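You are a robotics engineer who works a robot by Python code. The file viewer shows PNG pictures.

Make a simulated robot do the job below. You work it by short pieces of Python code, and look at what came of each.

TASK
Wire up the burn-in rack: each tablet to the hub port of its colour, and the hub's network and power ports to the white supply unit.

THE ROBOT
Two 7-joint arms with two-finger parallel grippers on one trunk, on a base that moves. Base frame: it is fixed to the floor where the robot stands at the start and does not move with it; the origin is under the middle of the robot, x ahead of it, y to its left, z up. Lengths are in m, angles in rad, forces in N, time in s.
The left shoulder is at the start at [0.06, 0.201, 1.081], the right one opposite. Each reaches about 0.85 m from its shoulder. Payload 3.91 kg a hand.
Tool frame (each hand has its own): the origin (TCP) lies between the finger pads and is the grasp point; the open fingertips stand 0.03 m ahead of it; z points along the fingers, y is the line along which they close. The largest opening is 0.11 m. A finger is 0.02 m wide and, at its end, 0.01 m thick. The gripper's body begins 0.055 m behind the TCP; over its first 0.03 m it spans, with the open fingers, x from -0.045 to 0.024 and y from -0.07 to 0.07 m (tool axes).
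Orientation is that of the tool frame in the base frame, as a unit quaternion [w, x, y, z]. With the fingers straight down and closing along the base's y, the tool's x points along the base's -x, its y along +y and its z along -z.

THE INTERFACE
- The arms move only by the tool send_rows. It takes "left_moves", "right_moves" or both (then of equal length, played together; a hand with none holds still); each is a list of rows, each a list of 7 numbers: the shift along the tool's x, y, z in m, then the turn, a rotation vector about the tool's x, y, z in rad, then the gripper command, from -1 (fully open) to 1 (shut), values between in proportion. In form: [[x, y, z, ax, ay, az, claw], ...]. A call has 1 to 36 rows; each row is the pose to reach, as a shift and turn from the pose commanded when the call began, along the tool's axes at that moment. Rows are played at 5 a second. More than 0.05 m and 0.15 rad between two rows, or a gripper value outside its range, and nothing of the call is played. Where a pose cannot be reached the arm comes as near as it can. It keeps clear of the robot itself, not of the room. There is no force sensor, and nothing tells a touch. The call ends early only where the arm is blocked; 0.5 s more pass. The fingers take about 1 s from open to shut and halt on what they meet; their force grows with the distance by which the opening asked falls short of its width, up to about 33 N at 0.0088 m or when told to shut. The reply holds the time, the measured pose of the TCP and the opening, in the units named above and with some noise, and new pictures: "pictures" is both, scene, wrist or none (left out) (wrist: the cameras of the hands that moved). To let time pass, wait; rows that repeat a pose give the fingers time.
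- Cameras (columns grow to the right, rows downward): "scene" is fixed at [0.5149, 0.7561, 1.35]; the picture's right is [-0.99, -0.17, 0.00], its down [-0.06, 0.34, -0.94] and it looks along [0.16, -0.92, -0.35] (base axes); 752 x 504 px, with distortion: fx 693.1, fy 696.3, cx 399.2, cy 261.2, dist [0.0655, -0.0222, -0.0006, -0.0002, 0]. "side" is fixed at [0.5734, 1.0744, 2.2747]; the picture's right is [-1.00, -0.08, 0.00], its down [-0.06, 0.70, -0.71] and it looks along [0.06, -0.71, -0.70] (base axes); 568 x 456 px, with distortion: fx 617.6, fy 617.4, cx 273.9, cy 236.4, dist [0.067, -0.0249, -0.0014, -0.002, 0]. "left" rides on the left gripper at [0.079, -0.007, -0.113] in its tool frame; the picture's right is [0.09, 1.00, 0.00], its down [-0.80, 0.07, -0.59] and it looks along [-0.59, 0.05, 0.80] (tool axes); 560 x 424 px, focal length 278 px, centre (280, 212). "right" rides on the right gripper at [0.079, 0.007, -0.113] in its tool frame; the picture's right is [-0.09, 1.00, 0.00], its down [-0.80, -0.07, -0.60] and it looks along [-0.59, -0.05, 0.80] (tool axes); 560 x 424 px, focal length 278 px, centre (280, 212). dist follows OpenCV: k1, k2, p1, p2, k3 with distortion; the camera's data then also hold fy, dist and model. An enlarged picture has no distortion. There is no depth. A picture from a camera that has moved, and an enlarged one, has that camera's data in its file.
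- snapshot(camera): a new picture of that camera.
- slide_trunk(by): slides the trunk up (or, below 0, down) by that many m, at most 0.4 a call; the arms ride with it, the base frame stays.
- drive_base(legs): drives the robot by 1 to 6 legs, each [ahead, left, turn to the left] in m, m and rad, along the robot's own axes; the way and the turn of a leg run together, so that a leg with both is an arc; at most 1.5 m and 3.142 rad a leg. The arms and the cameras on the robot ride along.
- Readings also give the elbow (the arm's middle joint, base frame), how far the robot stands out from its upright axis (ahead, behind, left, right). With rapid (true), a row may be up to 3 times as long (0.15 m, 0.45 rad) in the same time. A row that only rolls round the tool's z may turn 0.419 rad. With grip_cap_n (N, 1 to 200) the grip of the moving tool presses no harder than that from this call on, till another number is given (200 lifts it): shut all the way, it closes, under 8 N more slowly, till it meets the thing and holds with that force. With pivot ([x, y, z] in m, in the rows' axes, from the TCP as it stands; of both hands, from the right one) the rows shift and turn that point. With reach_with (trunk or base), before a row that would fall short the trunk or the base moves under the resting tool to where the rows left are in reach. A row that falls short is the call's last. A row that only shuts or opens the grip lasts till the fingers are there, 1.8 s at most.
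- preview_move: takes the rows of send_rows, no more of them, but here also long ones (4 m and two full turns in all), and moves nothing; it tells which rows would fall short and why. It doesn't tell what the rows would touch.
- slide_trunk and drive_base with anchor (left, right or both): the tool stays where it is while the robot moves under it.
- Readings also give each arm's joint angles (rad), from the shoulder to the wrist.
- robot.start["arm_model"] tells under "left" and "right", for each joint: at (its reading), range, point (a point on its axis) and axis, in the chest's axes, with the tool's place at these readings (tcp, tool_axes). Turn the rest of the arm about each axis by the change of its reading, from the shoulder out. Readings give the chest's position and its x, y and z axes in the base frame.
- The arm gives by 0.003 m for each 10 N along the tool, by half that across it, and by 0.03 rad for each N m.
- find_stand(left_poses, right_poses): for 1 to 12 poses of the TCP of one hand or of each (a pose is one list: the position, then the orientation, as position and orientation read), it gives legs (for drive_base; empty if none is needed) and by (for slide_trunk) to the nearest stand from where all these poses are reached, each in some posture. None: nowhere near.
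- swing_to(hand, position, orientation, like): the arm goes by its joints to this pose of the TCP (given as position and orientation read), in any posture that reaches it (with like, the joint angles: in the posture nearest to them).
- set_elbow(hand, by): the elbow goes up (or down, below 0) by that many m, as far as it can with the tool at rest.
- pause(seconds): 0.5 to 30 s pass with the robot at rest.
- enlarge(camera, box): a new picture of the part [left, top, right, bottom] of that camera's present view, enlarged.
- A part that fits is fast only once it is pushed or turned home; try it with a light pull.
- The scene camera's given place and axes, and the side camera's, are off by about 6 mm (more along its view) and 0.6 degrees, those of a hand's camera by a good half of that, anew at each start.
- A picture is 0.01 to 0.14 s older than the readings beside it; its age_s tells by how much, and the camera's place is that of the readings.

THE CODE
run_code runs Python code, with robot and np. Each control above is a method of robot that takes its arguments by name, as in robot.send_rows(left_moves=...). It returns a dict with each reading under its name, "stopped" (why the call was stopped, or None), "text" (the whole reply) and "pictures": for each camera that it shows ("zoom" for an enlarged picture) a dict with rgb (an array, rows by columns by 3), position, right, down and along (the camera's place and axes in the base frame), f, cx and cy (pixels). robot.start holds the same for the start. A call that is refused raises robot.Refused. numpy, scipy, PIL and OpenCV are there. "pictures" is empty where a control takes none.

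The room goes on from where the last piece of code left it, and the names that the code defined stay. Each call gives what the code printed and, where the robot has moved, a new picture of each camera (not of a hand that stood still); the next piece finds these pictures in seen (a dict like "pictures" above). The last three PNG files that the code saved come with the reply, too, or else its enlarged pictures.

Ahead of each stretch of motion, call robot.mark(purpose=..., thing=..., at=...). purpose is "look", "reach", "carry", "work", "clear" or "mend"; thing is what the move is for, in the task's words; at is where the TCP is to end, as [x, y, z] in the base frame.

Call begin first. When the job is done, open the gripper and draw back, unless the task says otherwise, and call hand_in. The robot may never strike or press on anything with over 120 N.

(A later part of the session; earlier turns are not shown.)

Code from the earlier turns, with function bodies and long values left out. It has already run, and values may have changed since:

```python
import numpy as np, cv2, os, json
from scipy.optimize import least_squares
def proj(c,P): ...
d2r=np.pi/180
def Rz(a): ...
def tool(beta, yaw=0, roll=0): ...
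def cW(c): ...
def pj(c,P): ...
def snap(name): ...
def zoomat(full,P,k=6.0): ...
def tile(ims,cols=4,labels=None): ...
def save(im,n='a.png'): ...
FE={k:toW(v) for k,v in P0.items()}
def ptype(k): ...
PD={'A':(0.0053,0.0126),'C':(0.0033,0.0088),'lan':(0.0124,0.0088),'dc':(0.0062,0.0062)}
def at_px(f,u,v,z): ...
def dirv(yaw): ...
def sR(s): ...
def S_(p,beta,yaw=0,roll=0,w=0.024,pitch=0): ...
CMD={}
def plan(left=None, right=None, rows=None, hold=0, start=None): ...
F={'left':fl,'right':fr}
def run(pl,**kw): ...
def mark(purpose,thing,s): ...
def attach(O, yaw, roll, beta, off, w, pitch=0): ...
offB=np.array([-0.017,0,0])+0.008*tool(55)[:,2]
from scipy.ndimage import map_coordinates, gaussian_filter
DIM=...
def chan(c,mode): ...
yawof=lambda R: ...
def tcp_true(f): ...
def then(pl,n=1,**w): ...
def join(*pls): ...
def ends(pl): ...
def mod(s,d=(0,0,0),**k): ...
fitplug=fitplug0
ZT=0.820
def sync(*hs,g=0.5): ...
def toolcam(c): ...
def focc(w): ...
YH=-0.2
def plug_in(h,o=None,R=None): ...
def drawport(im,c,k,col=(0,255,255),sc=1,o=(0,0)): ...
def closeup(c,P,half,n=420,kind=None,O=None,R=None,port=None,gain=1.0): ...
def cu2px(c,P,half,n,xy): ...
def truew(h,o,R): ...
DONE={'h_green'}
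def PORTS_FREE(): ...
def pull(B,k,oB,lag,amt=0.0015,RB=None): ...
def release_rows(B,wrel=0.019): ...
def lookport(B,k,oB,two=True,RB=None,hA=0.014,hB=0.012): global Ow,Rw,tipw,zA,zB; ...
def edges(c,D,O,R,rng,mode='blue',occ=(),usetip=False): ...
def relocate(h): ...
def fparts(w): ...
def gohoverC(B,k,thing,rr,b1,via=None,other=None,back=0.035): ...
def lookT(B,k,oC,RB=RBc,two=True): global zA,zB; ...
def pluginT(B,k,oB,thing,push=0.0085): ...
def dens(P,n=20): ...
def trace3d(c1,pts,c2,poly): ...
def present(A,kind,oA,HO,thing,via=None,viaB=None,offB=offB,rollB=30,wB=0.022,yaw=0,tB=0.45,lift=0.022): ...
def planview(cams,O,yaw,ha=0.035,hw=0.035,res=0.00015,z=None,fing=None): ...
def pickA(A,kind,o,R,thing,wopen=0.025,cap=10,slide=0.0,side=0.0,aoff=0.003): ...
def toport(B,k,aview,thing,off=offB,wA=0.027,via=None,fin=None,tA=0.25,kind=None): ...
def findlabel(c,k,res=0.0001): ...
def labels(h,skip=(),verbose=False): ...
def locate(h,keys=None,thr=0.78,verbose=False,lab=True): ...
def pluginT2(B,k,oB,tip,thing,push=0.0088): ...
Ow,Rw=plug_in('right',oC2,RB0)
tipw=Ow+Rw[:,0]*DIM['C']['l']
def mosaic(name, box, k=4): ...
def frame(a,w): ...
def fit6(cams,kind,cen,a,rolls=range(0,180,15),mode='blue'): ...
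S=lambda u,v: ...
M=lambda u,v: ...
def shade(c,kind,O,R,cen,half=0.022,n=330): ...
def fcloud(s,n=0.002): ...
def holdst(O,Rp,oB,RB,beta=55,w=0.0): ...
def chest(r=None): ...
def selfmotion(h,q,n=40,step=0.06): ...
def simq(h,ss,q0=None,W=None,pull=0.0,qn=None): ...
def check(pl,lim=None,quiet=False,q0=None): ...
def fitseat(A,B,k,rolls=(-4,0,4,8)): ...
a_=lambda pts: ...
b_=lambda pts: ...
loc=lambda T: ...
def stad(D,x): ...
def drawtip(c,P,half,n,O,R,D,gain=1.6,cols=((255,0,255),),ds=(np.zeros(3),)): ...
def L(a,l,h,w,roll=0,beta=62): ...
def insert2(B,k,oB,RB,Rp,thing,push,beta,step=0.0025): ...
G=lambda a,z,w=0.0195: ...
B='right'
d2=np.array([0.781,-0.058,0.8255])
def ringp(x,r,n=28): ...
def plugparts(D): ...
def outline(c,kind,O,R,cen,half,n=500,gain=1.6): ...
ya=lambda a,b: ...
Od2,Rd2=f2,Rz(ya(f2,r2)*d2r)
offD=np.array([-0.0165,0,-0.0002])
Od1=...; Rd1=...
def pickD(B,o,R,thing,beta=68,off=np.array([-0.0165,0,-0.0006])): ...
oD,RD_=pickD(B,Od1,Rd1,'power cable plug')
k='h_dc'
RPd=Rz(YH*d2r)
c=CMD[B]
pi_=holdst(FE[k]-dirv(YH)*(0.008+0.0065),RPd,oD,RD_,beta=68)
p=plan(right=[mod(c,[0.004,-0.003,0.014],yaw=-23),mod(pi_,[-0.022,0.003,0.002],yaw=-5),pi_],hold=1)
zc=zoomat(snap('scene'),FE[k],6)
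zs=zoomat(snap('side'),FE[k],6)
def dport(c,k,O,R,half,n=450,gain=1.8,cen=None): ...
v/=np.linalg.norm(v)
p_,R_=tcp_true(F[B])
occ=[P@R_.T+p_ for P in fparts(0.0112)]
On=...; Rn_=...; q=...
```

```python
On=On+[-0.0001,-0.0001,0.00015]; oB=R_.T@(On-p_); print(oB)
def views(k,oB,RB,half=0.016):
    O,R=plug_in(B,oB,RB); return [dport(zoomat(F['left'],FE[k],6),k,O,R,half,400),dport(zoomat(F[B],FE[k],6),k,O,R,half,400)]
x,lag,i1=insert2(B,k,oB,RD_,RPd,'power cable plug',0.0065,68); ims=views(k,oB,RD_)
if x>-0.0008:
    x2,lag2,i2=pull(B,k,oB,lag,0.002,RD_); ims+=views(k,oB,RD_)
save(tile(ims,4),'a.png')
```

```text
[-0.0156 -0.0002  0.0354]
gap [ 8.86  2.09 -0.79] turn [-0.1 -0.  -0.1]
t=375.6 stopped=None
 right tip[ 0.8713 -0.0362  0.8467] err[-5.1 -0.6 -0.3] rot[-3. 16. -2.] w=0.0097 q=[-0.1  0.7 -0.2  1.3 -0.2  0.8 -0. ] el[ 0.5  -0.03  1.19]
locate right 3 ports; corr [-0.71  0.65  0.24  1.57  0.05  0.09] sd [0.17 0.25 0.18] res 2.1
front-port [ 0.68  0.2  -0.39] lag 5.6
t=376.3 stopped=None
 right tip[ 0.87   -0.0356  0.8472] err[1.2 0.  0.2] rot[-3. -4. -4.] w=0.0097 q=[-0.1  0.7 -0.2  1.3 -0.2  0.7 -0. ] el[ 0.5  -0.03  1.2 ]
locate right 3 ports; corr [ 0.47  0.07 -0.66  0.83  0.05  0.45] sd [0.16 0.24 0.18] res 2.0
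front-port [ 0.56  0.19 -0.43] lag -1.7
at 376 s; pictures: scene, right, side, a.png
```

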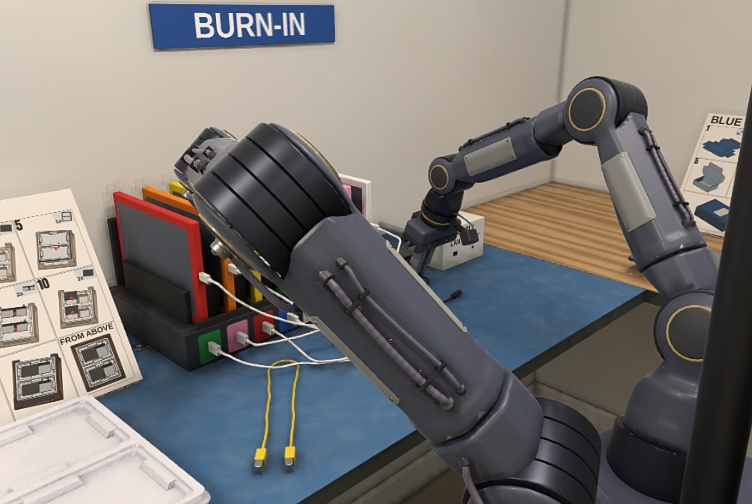

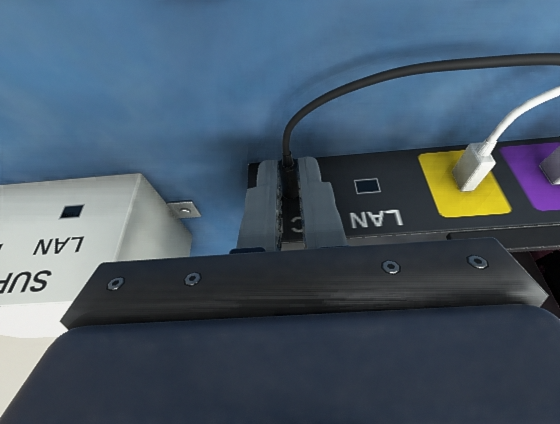

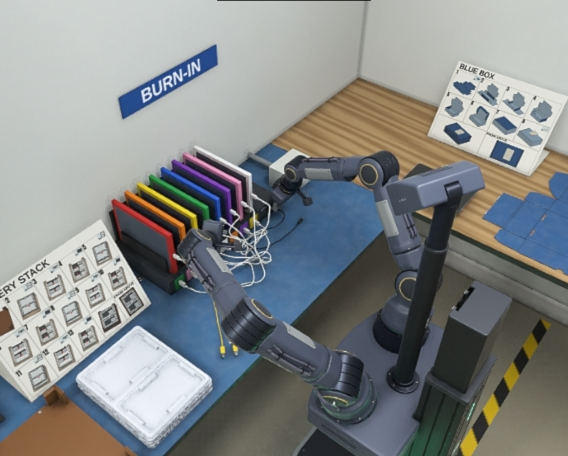

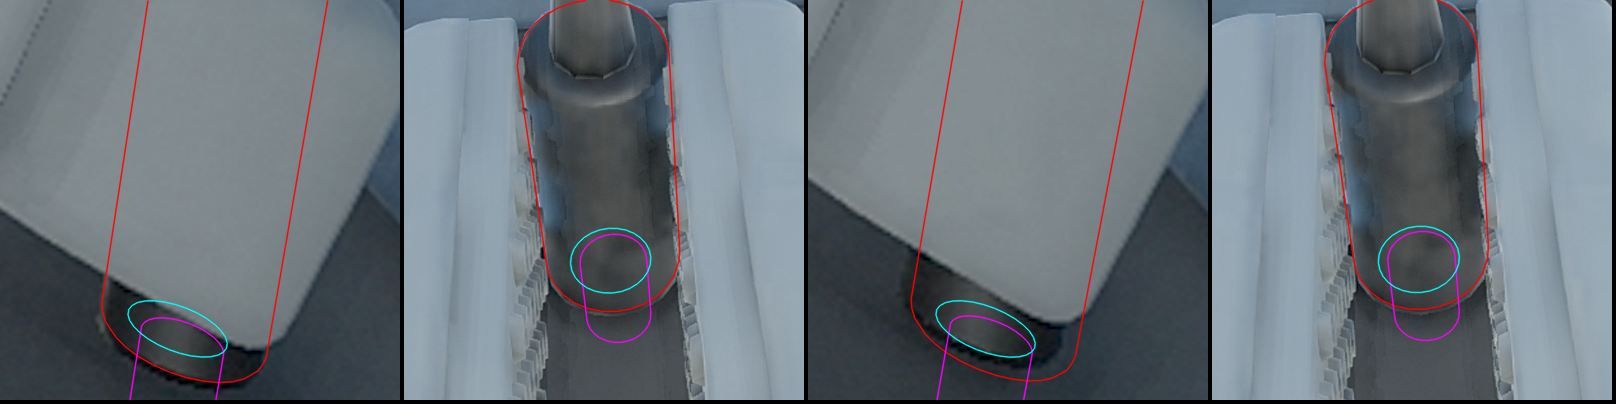

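```python
DONE.add('h_dc')
zs=zoomat(snap('side'),d2,6); zc=zoomat(snap('scene'),d2,6)
Od2,Rd2,q=fitplug([zs,zc],'dc',np.r_[Od2[:2],ZT+0.0055],Rd2,mode='rgb',rngs=(.004,.002,.0008)); print(Od2,yawof(Rd2),q)
i0=[outline(c_,'dc',Od2,Rd2,d2,0.025,400) for c_ in (zs,zc)]
assert q[0]>30 and q[1]<1.0
rr,b1=release_rows('right',0.019); p0={'right':np.array(rr)}
g=attach(Od2,yawof(Rd2),0,68,offD,0.019); hv=mod(g,-0.04*sR(g)[:,2])
p=plan(right=[b1,S_([0.815,-0.036,0.895],68,-35,0,0.019),mod(hv,[0.002,0.003,0.012],yaw=-74),hv],start=ends(p0),hold=1); check(p)
mark('reach','power cable plug',hv); r=run(join(p0,p))
zr=zoomat(F[B],d2,3.5)
a,b,q=fitplug([zr],'dc',Od2,Rd2,free=(0,1,5),mode='rgb',rngs=(.002,.001,.0005)); print(a,yawof(b),q)
save(tile(i0+[outline(zr,'dc',a,b,d2,0.025,400),closeup(zoomat(F['left'],FE['h_dc'],6),FE['h_dc']-[0.008,0,0],0.022,400,gain=1.8)],4),'a.png')
```

```text
[ 0.7819 -0.0657  0.8255] -80.26836566308411 (59, 0.33)
rows 17 clear: {'rf-hub': (14.1, 0)}
  right elbow low 1.21 end [-0.56  0.77 -0.76  1.42 -0.27  1.04  1.5   0.48  0.08  1.22] margin 0.97 (j6)
t=380.6 stopped=None
 right tip[ 0.7755 -0.0357  0.8617] err[-1.  -1.  -0.7] rot[-4.  4. -1.] w=0.0188 q=[-0.6  0.8 -0.8  1.4 -0.3  1.   1.5] el[0.49 0.08 1.22]
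[ 0.7823 -0.0659  0.8255] -81.24236064305705 (28, 0.17)
at 381 s; pictures: scene, right, side, a.png
```

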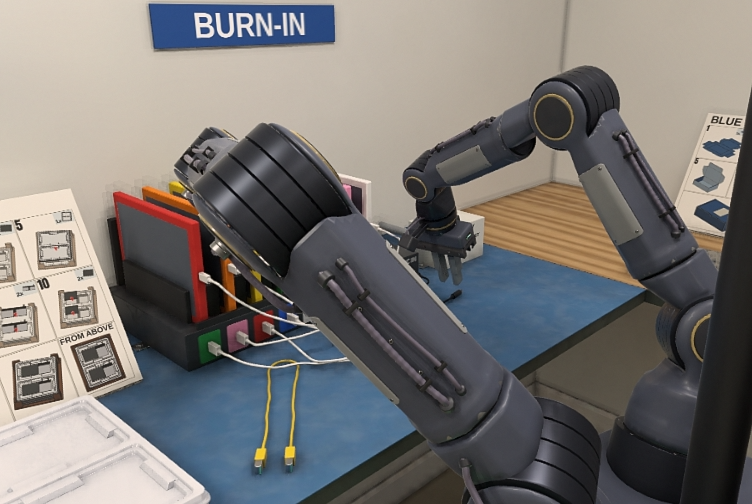

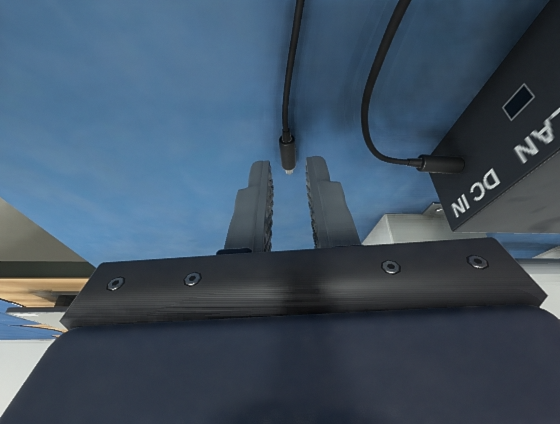

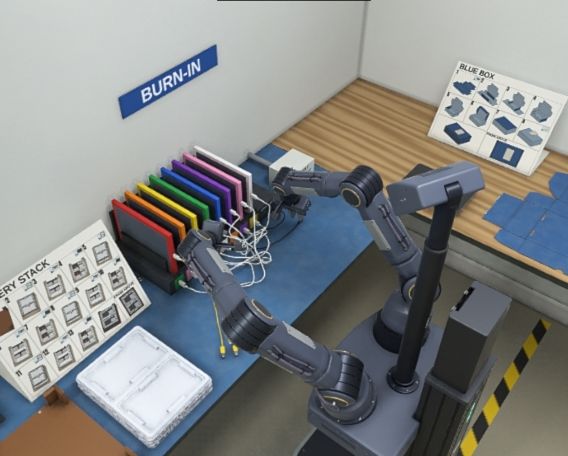

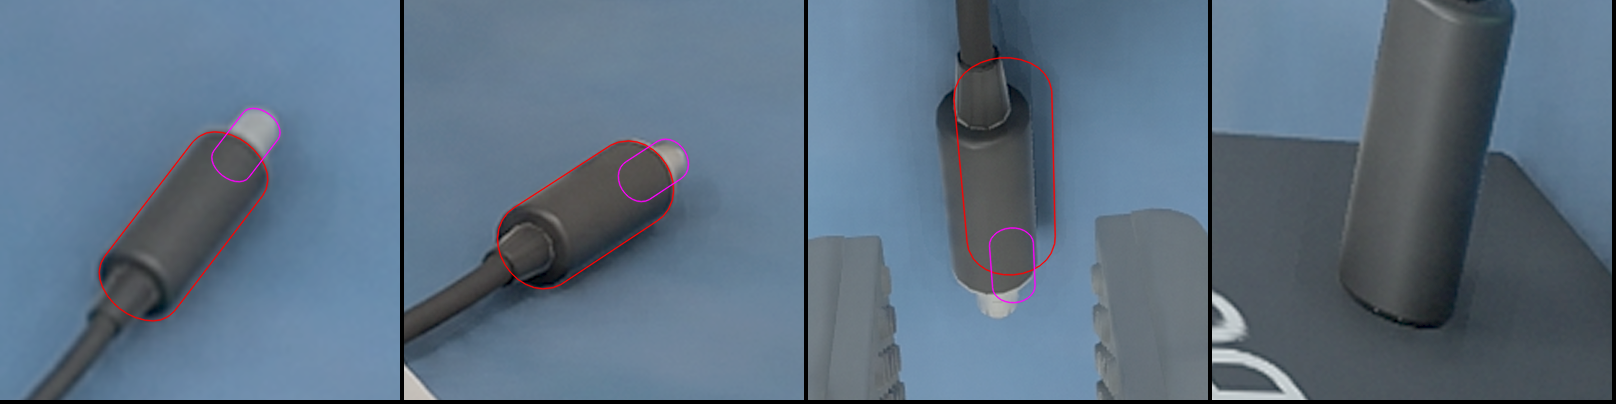

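```python
fa=at_px(zr,*cu2px(zr,d2,0.025,400,(994-808,262)),ZT+0.0055); ra=at_px(zr,*cu2px(zr,d2,0.025,400,(983-808,112)),ZT+0.0055); print(fa,ra,np.linalg.norm(fa-ra))
a,b,q=fitplug([zr],'dc',fa,Rz(ya(fa,ra)*d2r),free=(0,1,5),mode='rgb',rngs=(.002,.001,.0005)); print(a,yawof(b),q)
i0=outline(zr,'dc',a,b,d2,0.025,400); save(i0,'b.png')
assert q[0]>60 and q[1]<0.7
oD2,RD_=pickD(B,a,b,'power cable plug')
```

```text
[ 0.7806 -0.0694  0.8255] [ 0.7766 -0.044   0.8255] 0.025727011205456455
[ 0.7807 -0.0695  0.8255] -80.91620794732953 (71, 0.46)
rows 6 clear: {'rf-table': (1.2, 3)}
  right elbow low 1.21 end [-0.49  0.82 -0.75  1.43 -0.25  0.94  1.49  0.5   0.08  1.21] margin 1.01 (j6)
t=382.4 stopped=None
 right tip[ 0.7779 -0.052   0.8268] err[-1.4  0.9  1.9] rot[2. 3. 3.] w=0.0096 q=[-0.5  0.8 -0.8  1.4 -0.2  0.9  1.5] el[0.5  0.08 1.21]
no ports seen by right
tip h 0.006814469269315282
[-0.0159  0.      0.0378] [-0.0155  0.      0.0376] (122, 1.28)
at 382 s; pictures: scene, right, side, b.png, a.png
```

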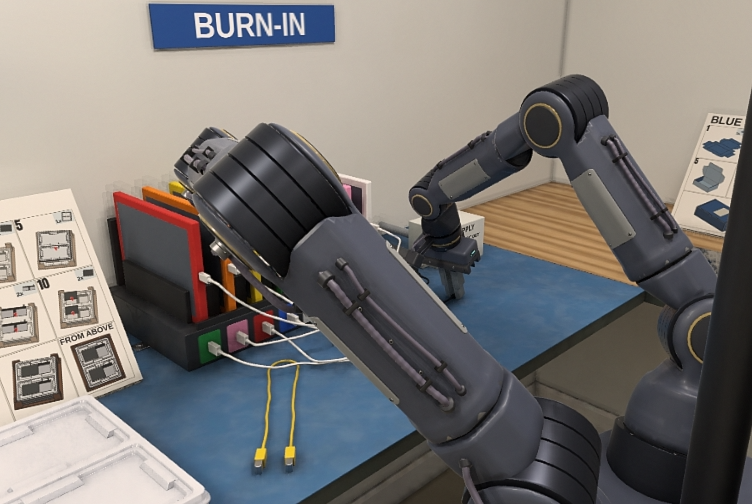

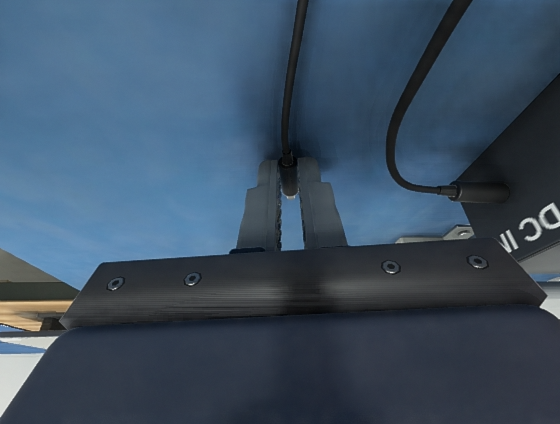

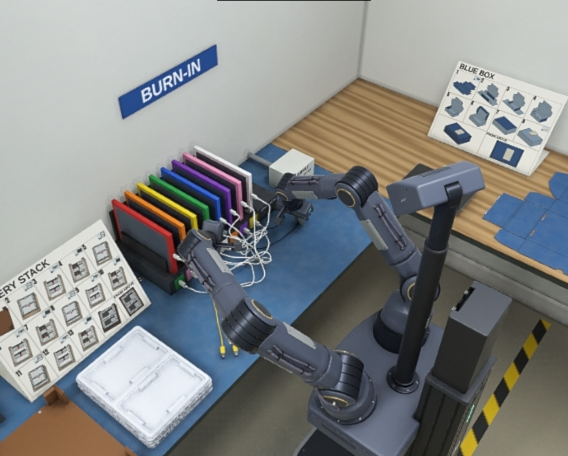

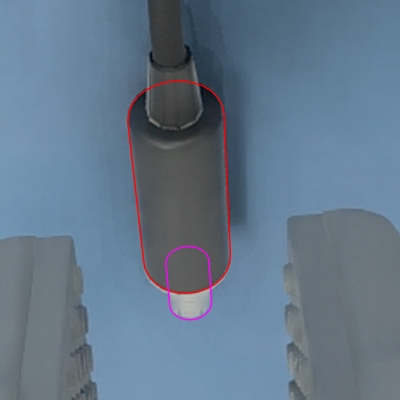

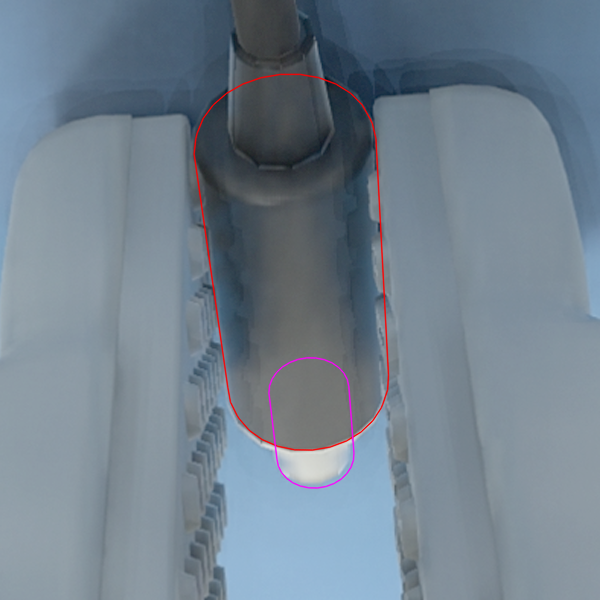

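```python
k='s_dc'; oD=np.array([-0.0147,-0.0002,0.0362]); sync(B,g=0.4); c=CMD[B]
pi_=holdst(FE[k]-dirv(YH)*(0.008+0.0065),RPd,oD,RD_,beta=68)
m1=S_([0.803,-0.195,0.856],68,-38,0,0)
p=plan(right=[mod(c,[0.002,-0.02,0.016]),S_([0.788,-0.135,0.856],68,-62,0,0),m1],rows=13,hold=1); check(p)
mark('carry','power cable plug',pi_); r=run(p)
ms=mosaic('side',[215,160,345,280],6); save(cv2.resize(ms['rgb'],None,fx=1.4,fy=1.4,interpolation=cv2.INTER_CUBIC),'b.png')
ml=mosaic('left',[220,0,420,140],6); save(ml['rgb'],'c.png')
```

```text
rows 14 clear: {'rf-table': (7.1, 0)}
  right elbow low 1.21 end [ 0.01  0.58 -0.45  1.37 -0.27  0.75  0.43  0.47 -0.05  1.21] margin 1.03 (j6)
t=385.6 stopped=None
 right tip[ 0.8024 -0.1938  0.855 ] err[-0.6  1.2 -1. ] rot[ 2. -2.  1.] w=0.0098 q=[ 0.   0.6 -0.5  1.4 -0.3  0.7  0.4] el[ 0.47 -0.05  1.22]
at 386 s; pictures: scene, right, side, b.png, c.png
```

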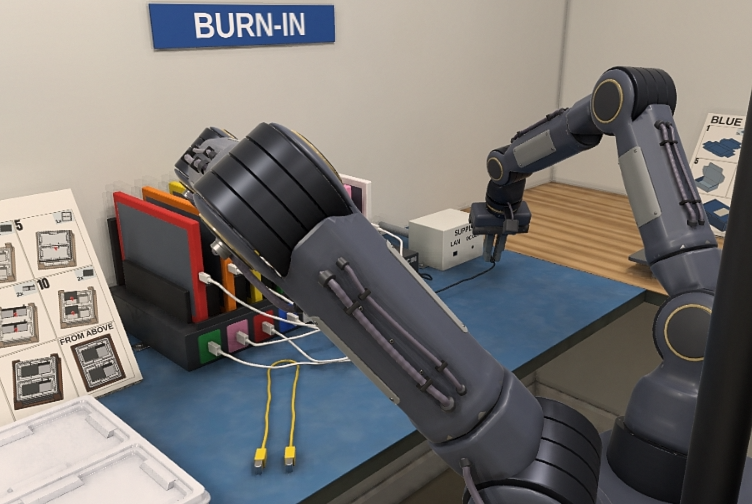

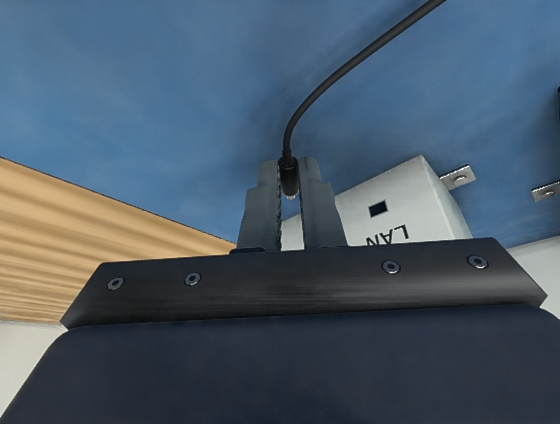

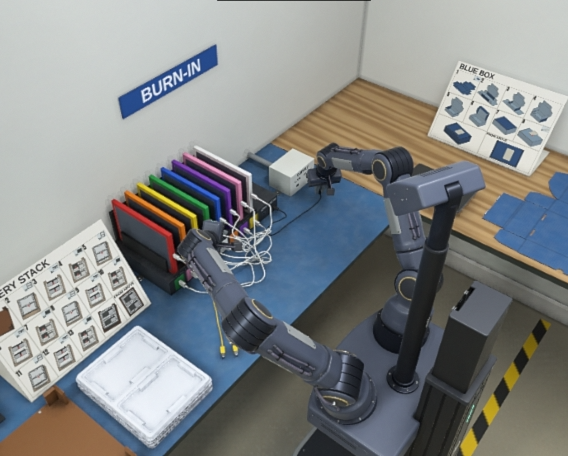

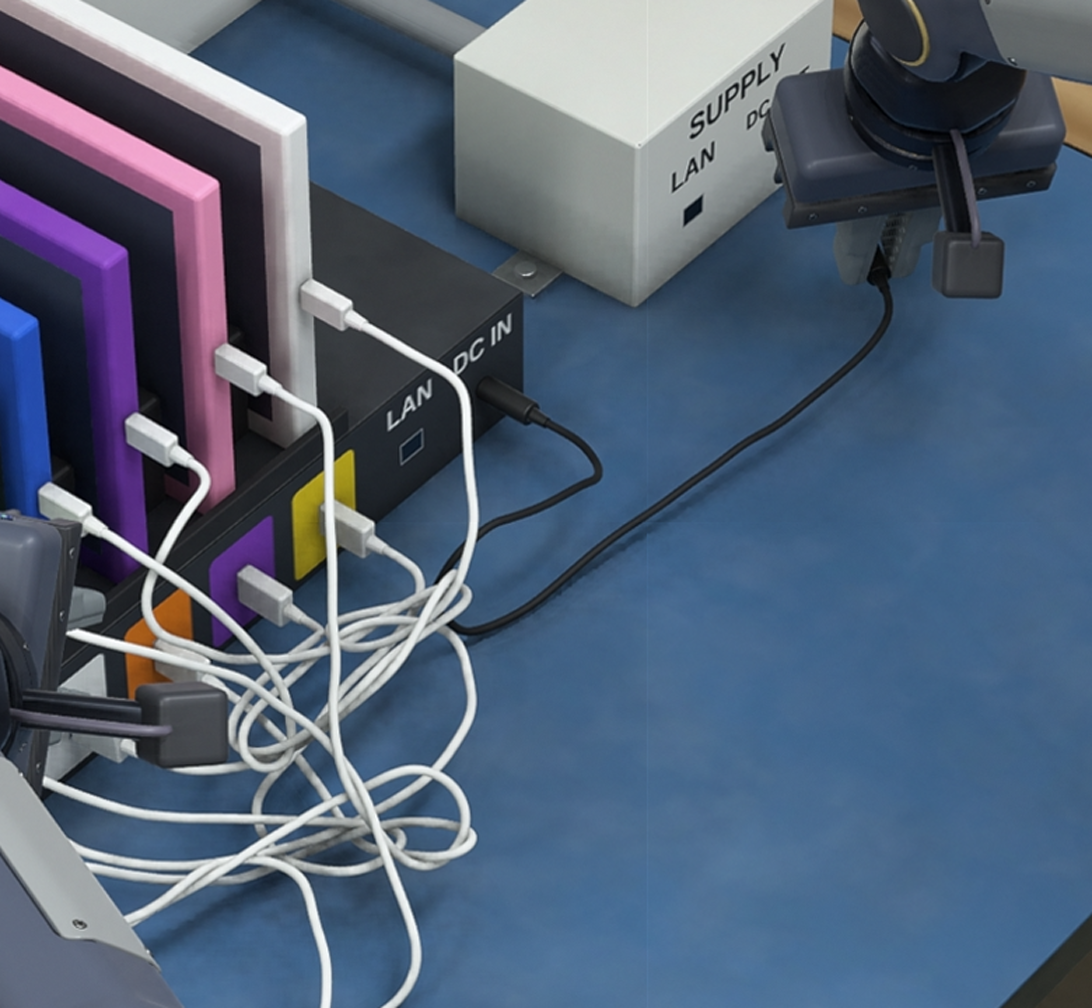

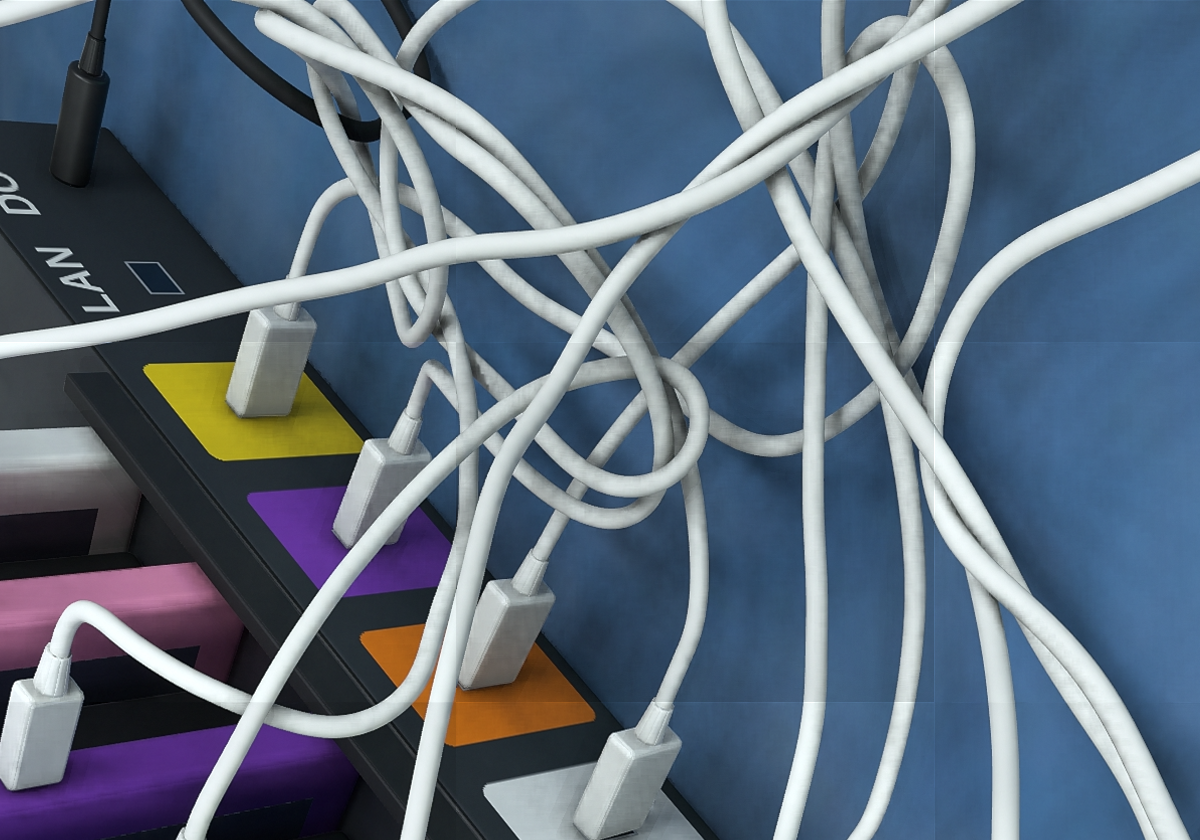

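```python
p=plan(right=[mod(pi_,[-0.02,0.008,0.003],yaw=-8),pi_],hold=1); check(p); r=run(p)
locate(B,[j for j in PORTS_FREE()]); Ow,Rw=plug_in(B,oD,RD_); tipw=Ow+Rw[:,0]*0.008; print(np.round((tipw-FE[k])*1e3,2))
zB=zoomat(F[B],FE[k],6); zc=zoomat(snap('scene'),FE[k],6); zs=zoomat(snap('side'),FE[k],6); zA=zoomat(F['left'],FE[k],6)
save(tile([dport(c_,k,Ow,Rw,0.02,600,1.0) for c_ in (zA,zB,zc,zs)],2),'a.png')
ms=mosaic('side',[215,160,345,280],6); save(ms['rgb'],'b.png')
```

```text
rows 9 clear: {'rf-supply': (21.7, 7), 'rf-table': (25.5, 7)}
  right elbow low 1.15 end [ 0.41  0.73 -0.07  0.97 -0.1   0.94 -0.48  0.49 -0.12  1.15] margin 0.93 (j4)
t=388.1 stopped=None
 right tip[ 0.8575 -0.2386  0.8485] err[ 0.8  0.8 -0.7] rot[ 1. -1. -1.] w=0.0098 q=[ 0.4  0.7 -0.1  1.  -0.1  0.9 -0.5] el[ 0.49 -0.12  1.16]
locate right 2 ports; corr [ 0.23 -0.83 -0.55 -0.05  0.07 -0.22] sd [0.43 0.22 0.32] res 0.2
[-5.47 -0.09 -1.21]
at 388 s; pictures: scene, right, side, a.png, b.png
```

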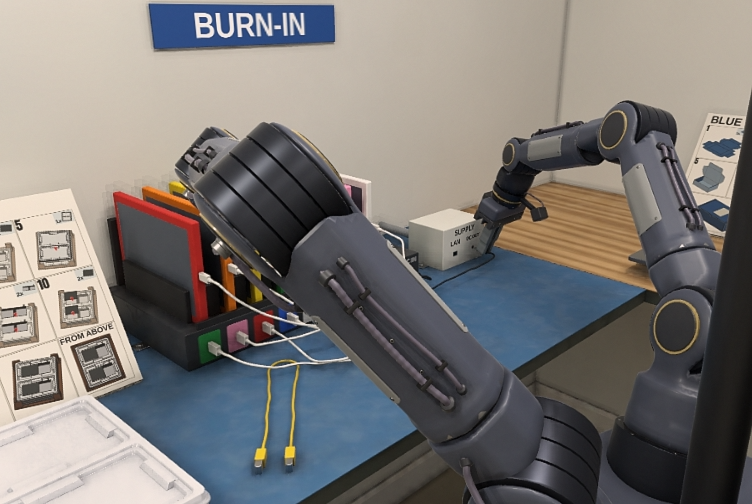

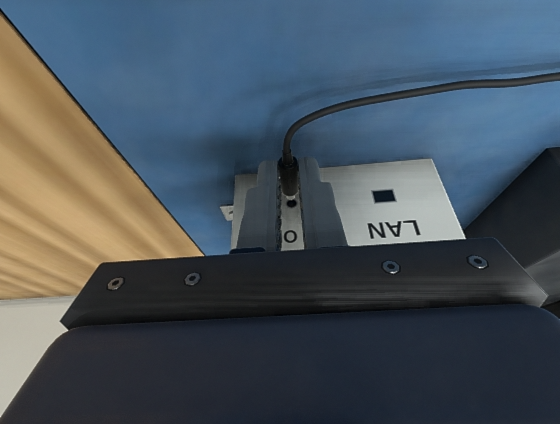

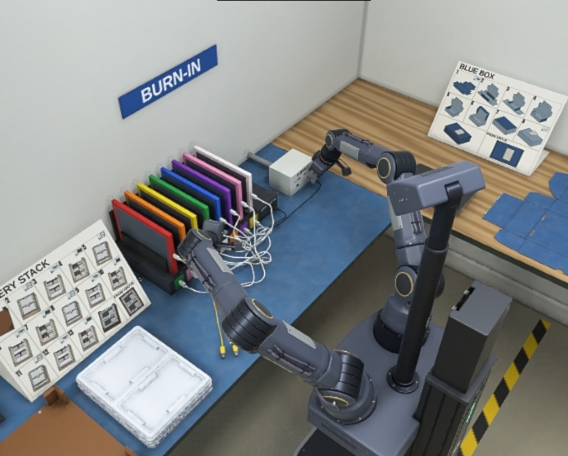

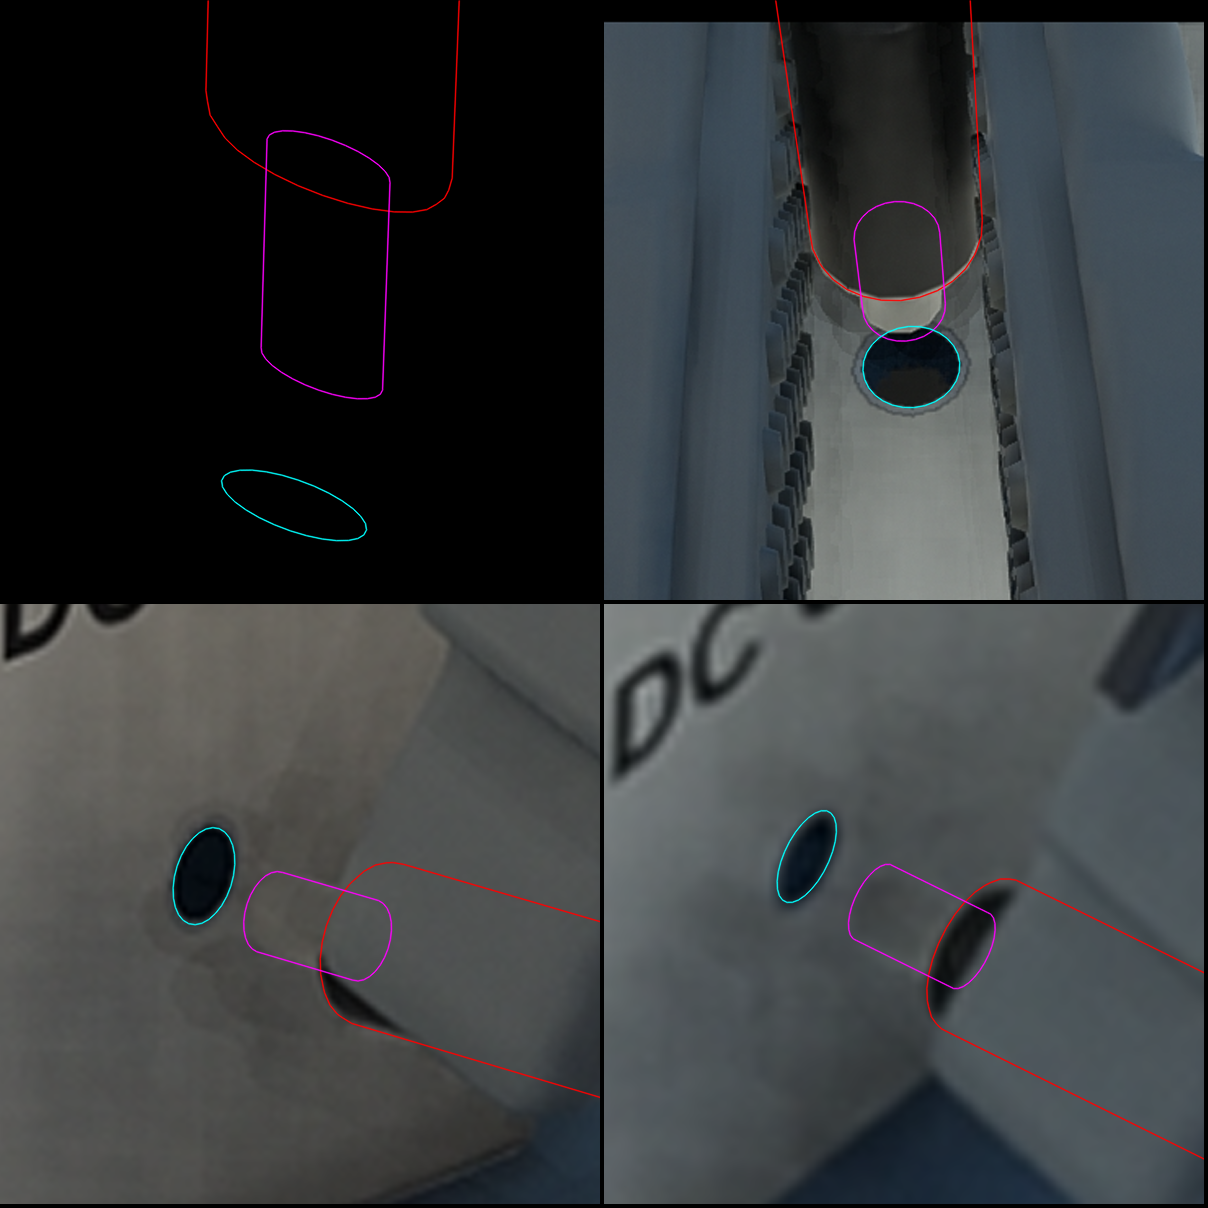

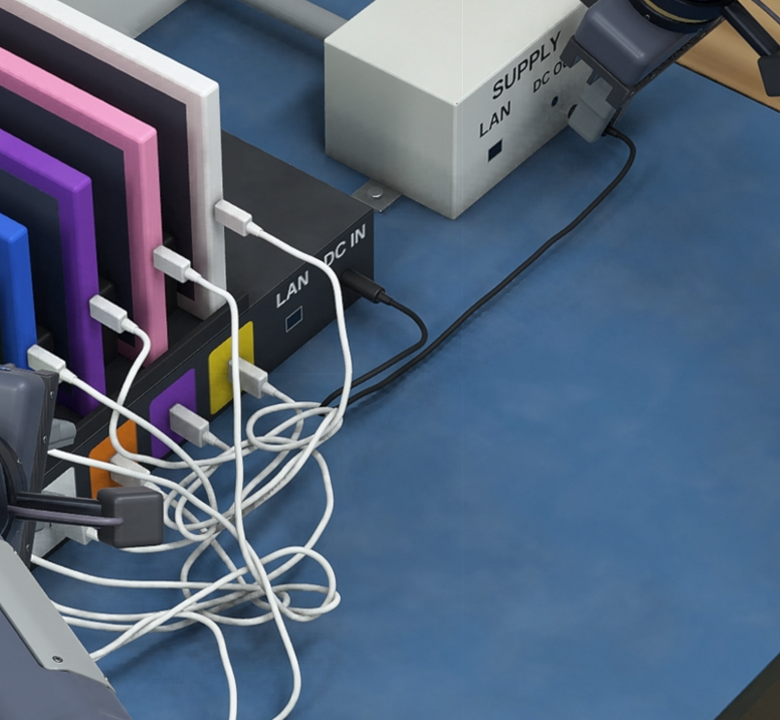

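```python
p_,R_=tcp_true(F[B]); oB=R_.T@(Ow+[-0.00015,0.00005,0.0]-p_)
def views(k,oB,RB,half=0.016,gain=1.2):
    O,R=plug_in(B,oB,RB); return [dport(zoomat(snap('side'),FE[k],6),k,O,R,half,400,gain),dport(zoomat(F[B],FE[k],6),k,O,R,half,400,gain)]
x,lag,i1=insert2(B,k,oB,RD_,RPd,'power cable plug',0.0065,68); ims=views(k,oB,RD_)
if x>-0.001:
    x2,lag2,i2=pull(B,k,oB,lag,0.002,RD_); ims+=views(k,oB,RD_)
save(tile(ims,4),'a.png')
```

```text
gap [5.62 0.04 1.21] turn [-0.1  0.1  0.1]
t=390.4 stopped=None
 right tip[ 0.8715 -0.2385  0.8502] err[-6.4  1.   1. ] rot[ 2. 15. -1.] w=0.0098 q=[ 0.4  0.8 -0.1  0.9 -0.1  1.  -0.5] el[ 0.51 -0.12  1.14]
locate right 1 ports; corr [ 0.04 -1.17 -0.53 -0.18  0.08 -0.19] sd [0.71 0.35 0.56] res 0.2
front-port [ 0.16 -0.26  0.23] lag 6.5
t=391.1 stopped=None
 right tip[ 0.8716 -0.2394  0.851 ] err[2.3 0.1 1.8] rot[-2. -5. -3.] w=0.0098 q=[ 0.4  0.8 -0.1  0.9 -0.1  1.  -0.5] el[ 0.5  -0.12  1.15]
locate right 1 ports; corr [-0.62 -0.46 -1.18 -0.13  0.27 -0.04] sd [0.75 0.36 0.57] res 0.2
front-port [-0.42 -0.43  0.66] lag -1.6
at 391 s; pictures: scene, right, side, a.png
```

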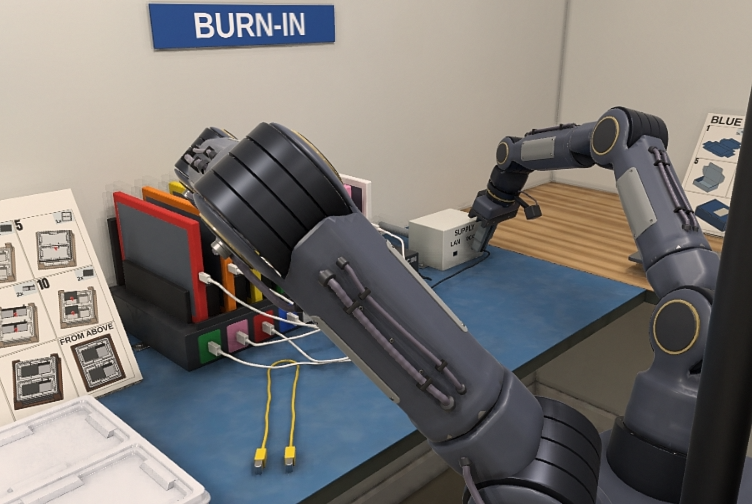

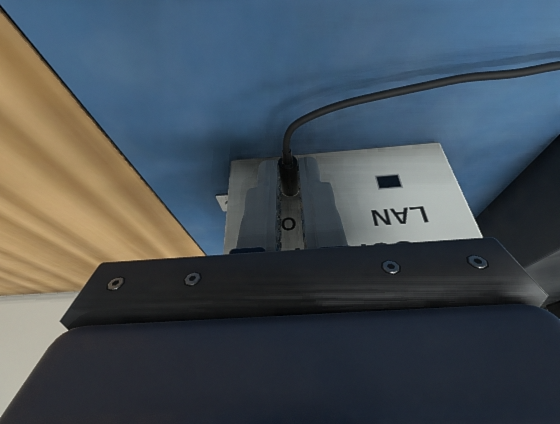

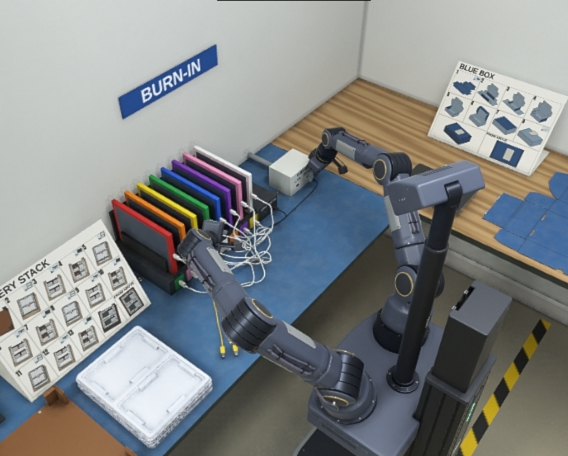

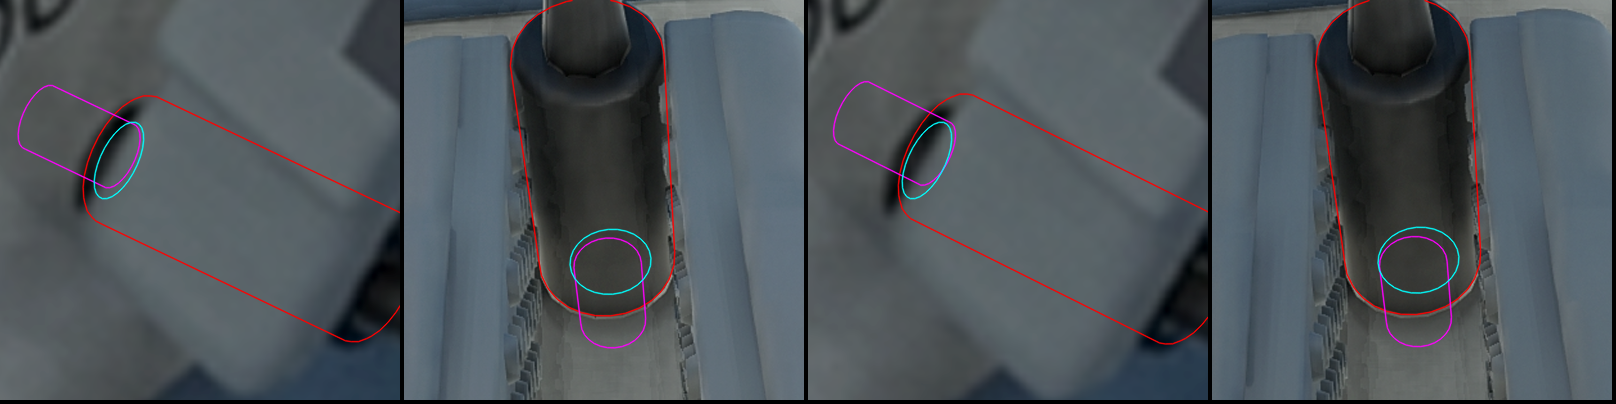

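```python
DONE.add('s_dc')
l1=np.array([0.607,0.482,0.828]); l2=np.array([0.630,0.507,0.828]); lm=(l1+l2)/2
zc=zoomat(snap('scene'),lm,6); zs=zoomat(snap('side'),lm,6)
print(offB, PD)
save(tile([closeup(zc,lm,0.04,800),closeup(zs,lm,0.04,800)],2),'a.png')
save(tile([closeup(zoomat(snap('scene'),FE['s_lan'],6),FE['s_lan'],0.014,400),closeup(zoomat(F['right'],FE['s_lan'],6),FE['s_lan'],0.014,400),closeup(zoomat(F['left'],FE['h_lan'],6),FE['h_lan'],0.014,400,gain=1.6)],3),'b.png')
save(mosaic('left',[380,40,560,240],4)['rgb'],'c.png')
```

```text
[-0.0124  0.     -0.0066] {'A': (0.0056, 0.0132), 'C': (0.0036, 0.0094), 'lan': (0.0129, 0.0092), 'dc': (0.0066, 0.0066)}
at 391 s; pictures: a.png, b.png, c.png
```

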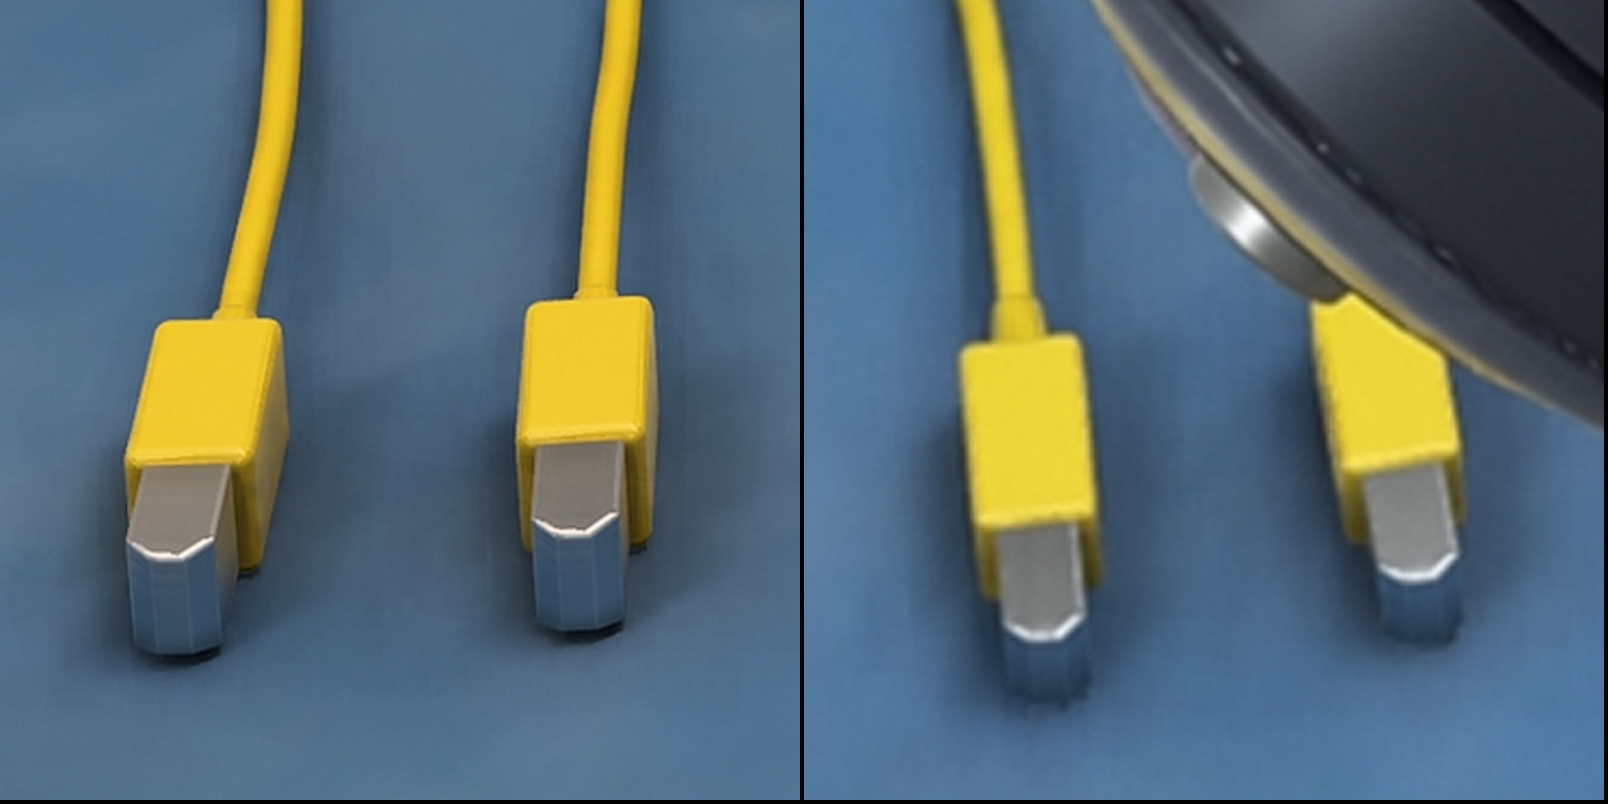

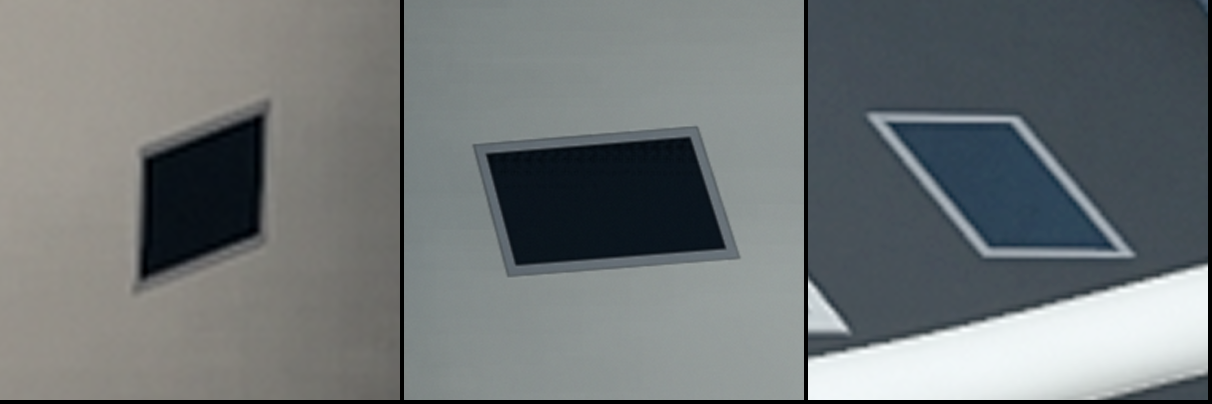

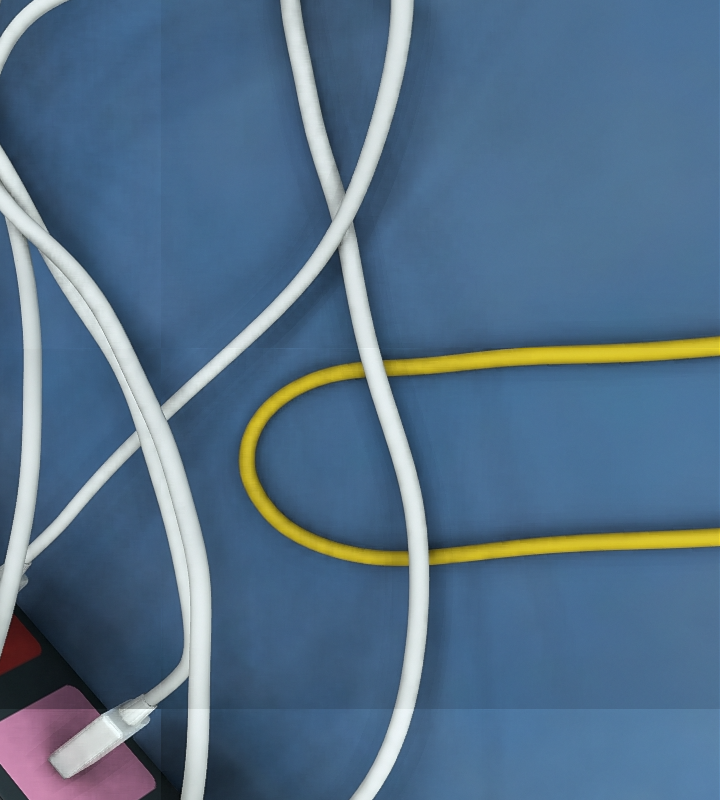

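```python
_chan=chan
def chan(c,mode):
    if mode!='yellow': return _chan(c,mode)
    if '_yellow' not in c:
        im=c['rgb'].astype(np.float32); c['_yellow']=gaussian_filter(np.clip((im[...,0]-im[...,2])/(im[...,0]+im[...,2]+20)+0.1,0,0.7)/0.7,0.8)
    return c['_yellow']
def fitdims(cs,kind,O,R,keys=('L','W','T'),mode='yellow',occ=()):
    D=dict(DIM[kind])
    for rg in (.002,.001,.0005):
        E=[]
        for c in cs:
            e=edges(c,D,O,R,max(3,rg*c['f']/np.linalg.norm(O-c['pn'])),mode,occ); E.append((cW(c),*map(np.array,zip(*e))))
        def mk(x):
            D2=dict(D); [D2.__setitem__(k_,D[k_]+x[3+i]) for i,k_ in enumerate(keys)]; return D2
        def res(x):
            D2=mk(x); o=np.r_[O[:2]+x[:2],ZT+D2['T']/2]; r=Rz(x[2]*30)@R; out=[]
            for c,P,q,n in E:
                P2=P+np.c_[-(P[:,0]<-D['L']/2).astype(float)*(D2['L']-D['L']),np.sign(P[:,1])*(D2['W']-D['W'])/2,np.sign(P[:,2])*(D2['T']-D['T'])/2]
                out.append(((proj(c,P2@r.T+o)-q)*n).sum(1))
            return np.concatenate(out)
        s=least_squares(res,np.zeros(3+len(keys)),x_scale=.001,loss='cauchy'); D=mk(s.x); O=np.r_[O[:2]+s.x[:2],ZT+D['T']/2]; R=Rz(s.x[2]*30)@R
    return O,R,D,(len(s.fun),np.median(abs(s.fun)).round(2))
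fa=at_px(zc,*cu2px(zc,lm,0.04,800,(188,462)),ZT+0.0145); ra=at_px(zc,*cu2px(zc,lm,0.04,800,(220,320)),ZT+0.0145); print(fa,ra,np.linalg.norm(fa-ra),ya(fa,ra))
fb=at_px(zc,*cu2px(zc,lm,0.04,800,(580,438)),ZT+0.0145); rb=at_px(zc,*cu2px(zc,lm,0.04,800,(590,298)),ZT+0.0145); print(fb,rb,ya(fb,rb))
DIM['lan'].update(L=0.022,W=0.012,T=0.015)
OL2,RL2,D,q=fitdims([zc,zs],'lan',np.r_[fa[:2],ZT+0.0075],Rz(ya(fa,ra)*d2r)); print(OL2,yawof(RL2),D,q)
DIM['lan'].update(D)
OL1,RL1,q=fitplug([zc],'lan',np.r_[fb[:2],ZT+D['T']/2],Rz(ya(fb,rb)*d2r),mode='yellow',rngs=(.002,.001,.0005)); print(OL1,yawof(RL1),q)
save(tile([shade(zc,'lan',OL2,RL2,l2,0.025,520),shade(zs,'lan',OL2,RL2,l2,0.025,520),shade(zc,'lan',OL1,RL1,l1,0.025,520)],3),'a.png')
```

```text
[0.6172 0.519  0.8345] [0.6331 0.504  0.8345] 0.02188575767003139 136.53213343807957
[0.5942 0.4917 0.8345] [0.6108 0.4776 0.8345] 139.60926387184438
[0.6193 0.5178 0.8269] 136.12645147699044 {'L': np.float64(0.021496175974507082), 'W': np.float64(0.011760607361380966), 'T': np.float64(0.013716455289679604), 'r': 0.0012, 'l': 0.0135, 'w': 0.008, 't': 0.0117} (84, np.float64(0.18))
[0.596  0.4905 0.8269] 139.5822580761159 (67, 0.17)
at 391 s; pictures: a.png
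```

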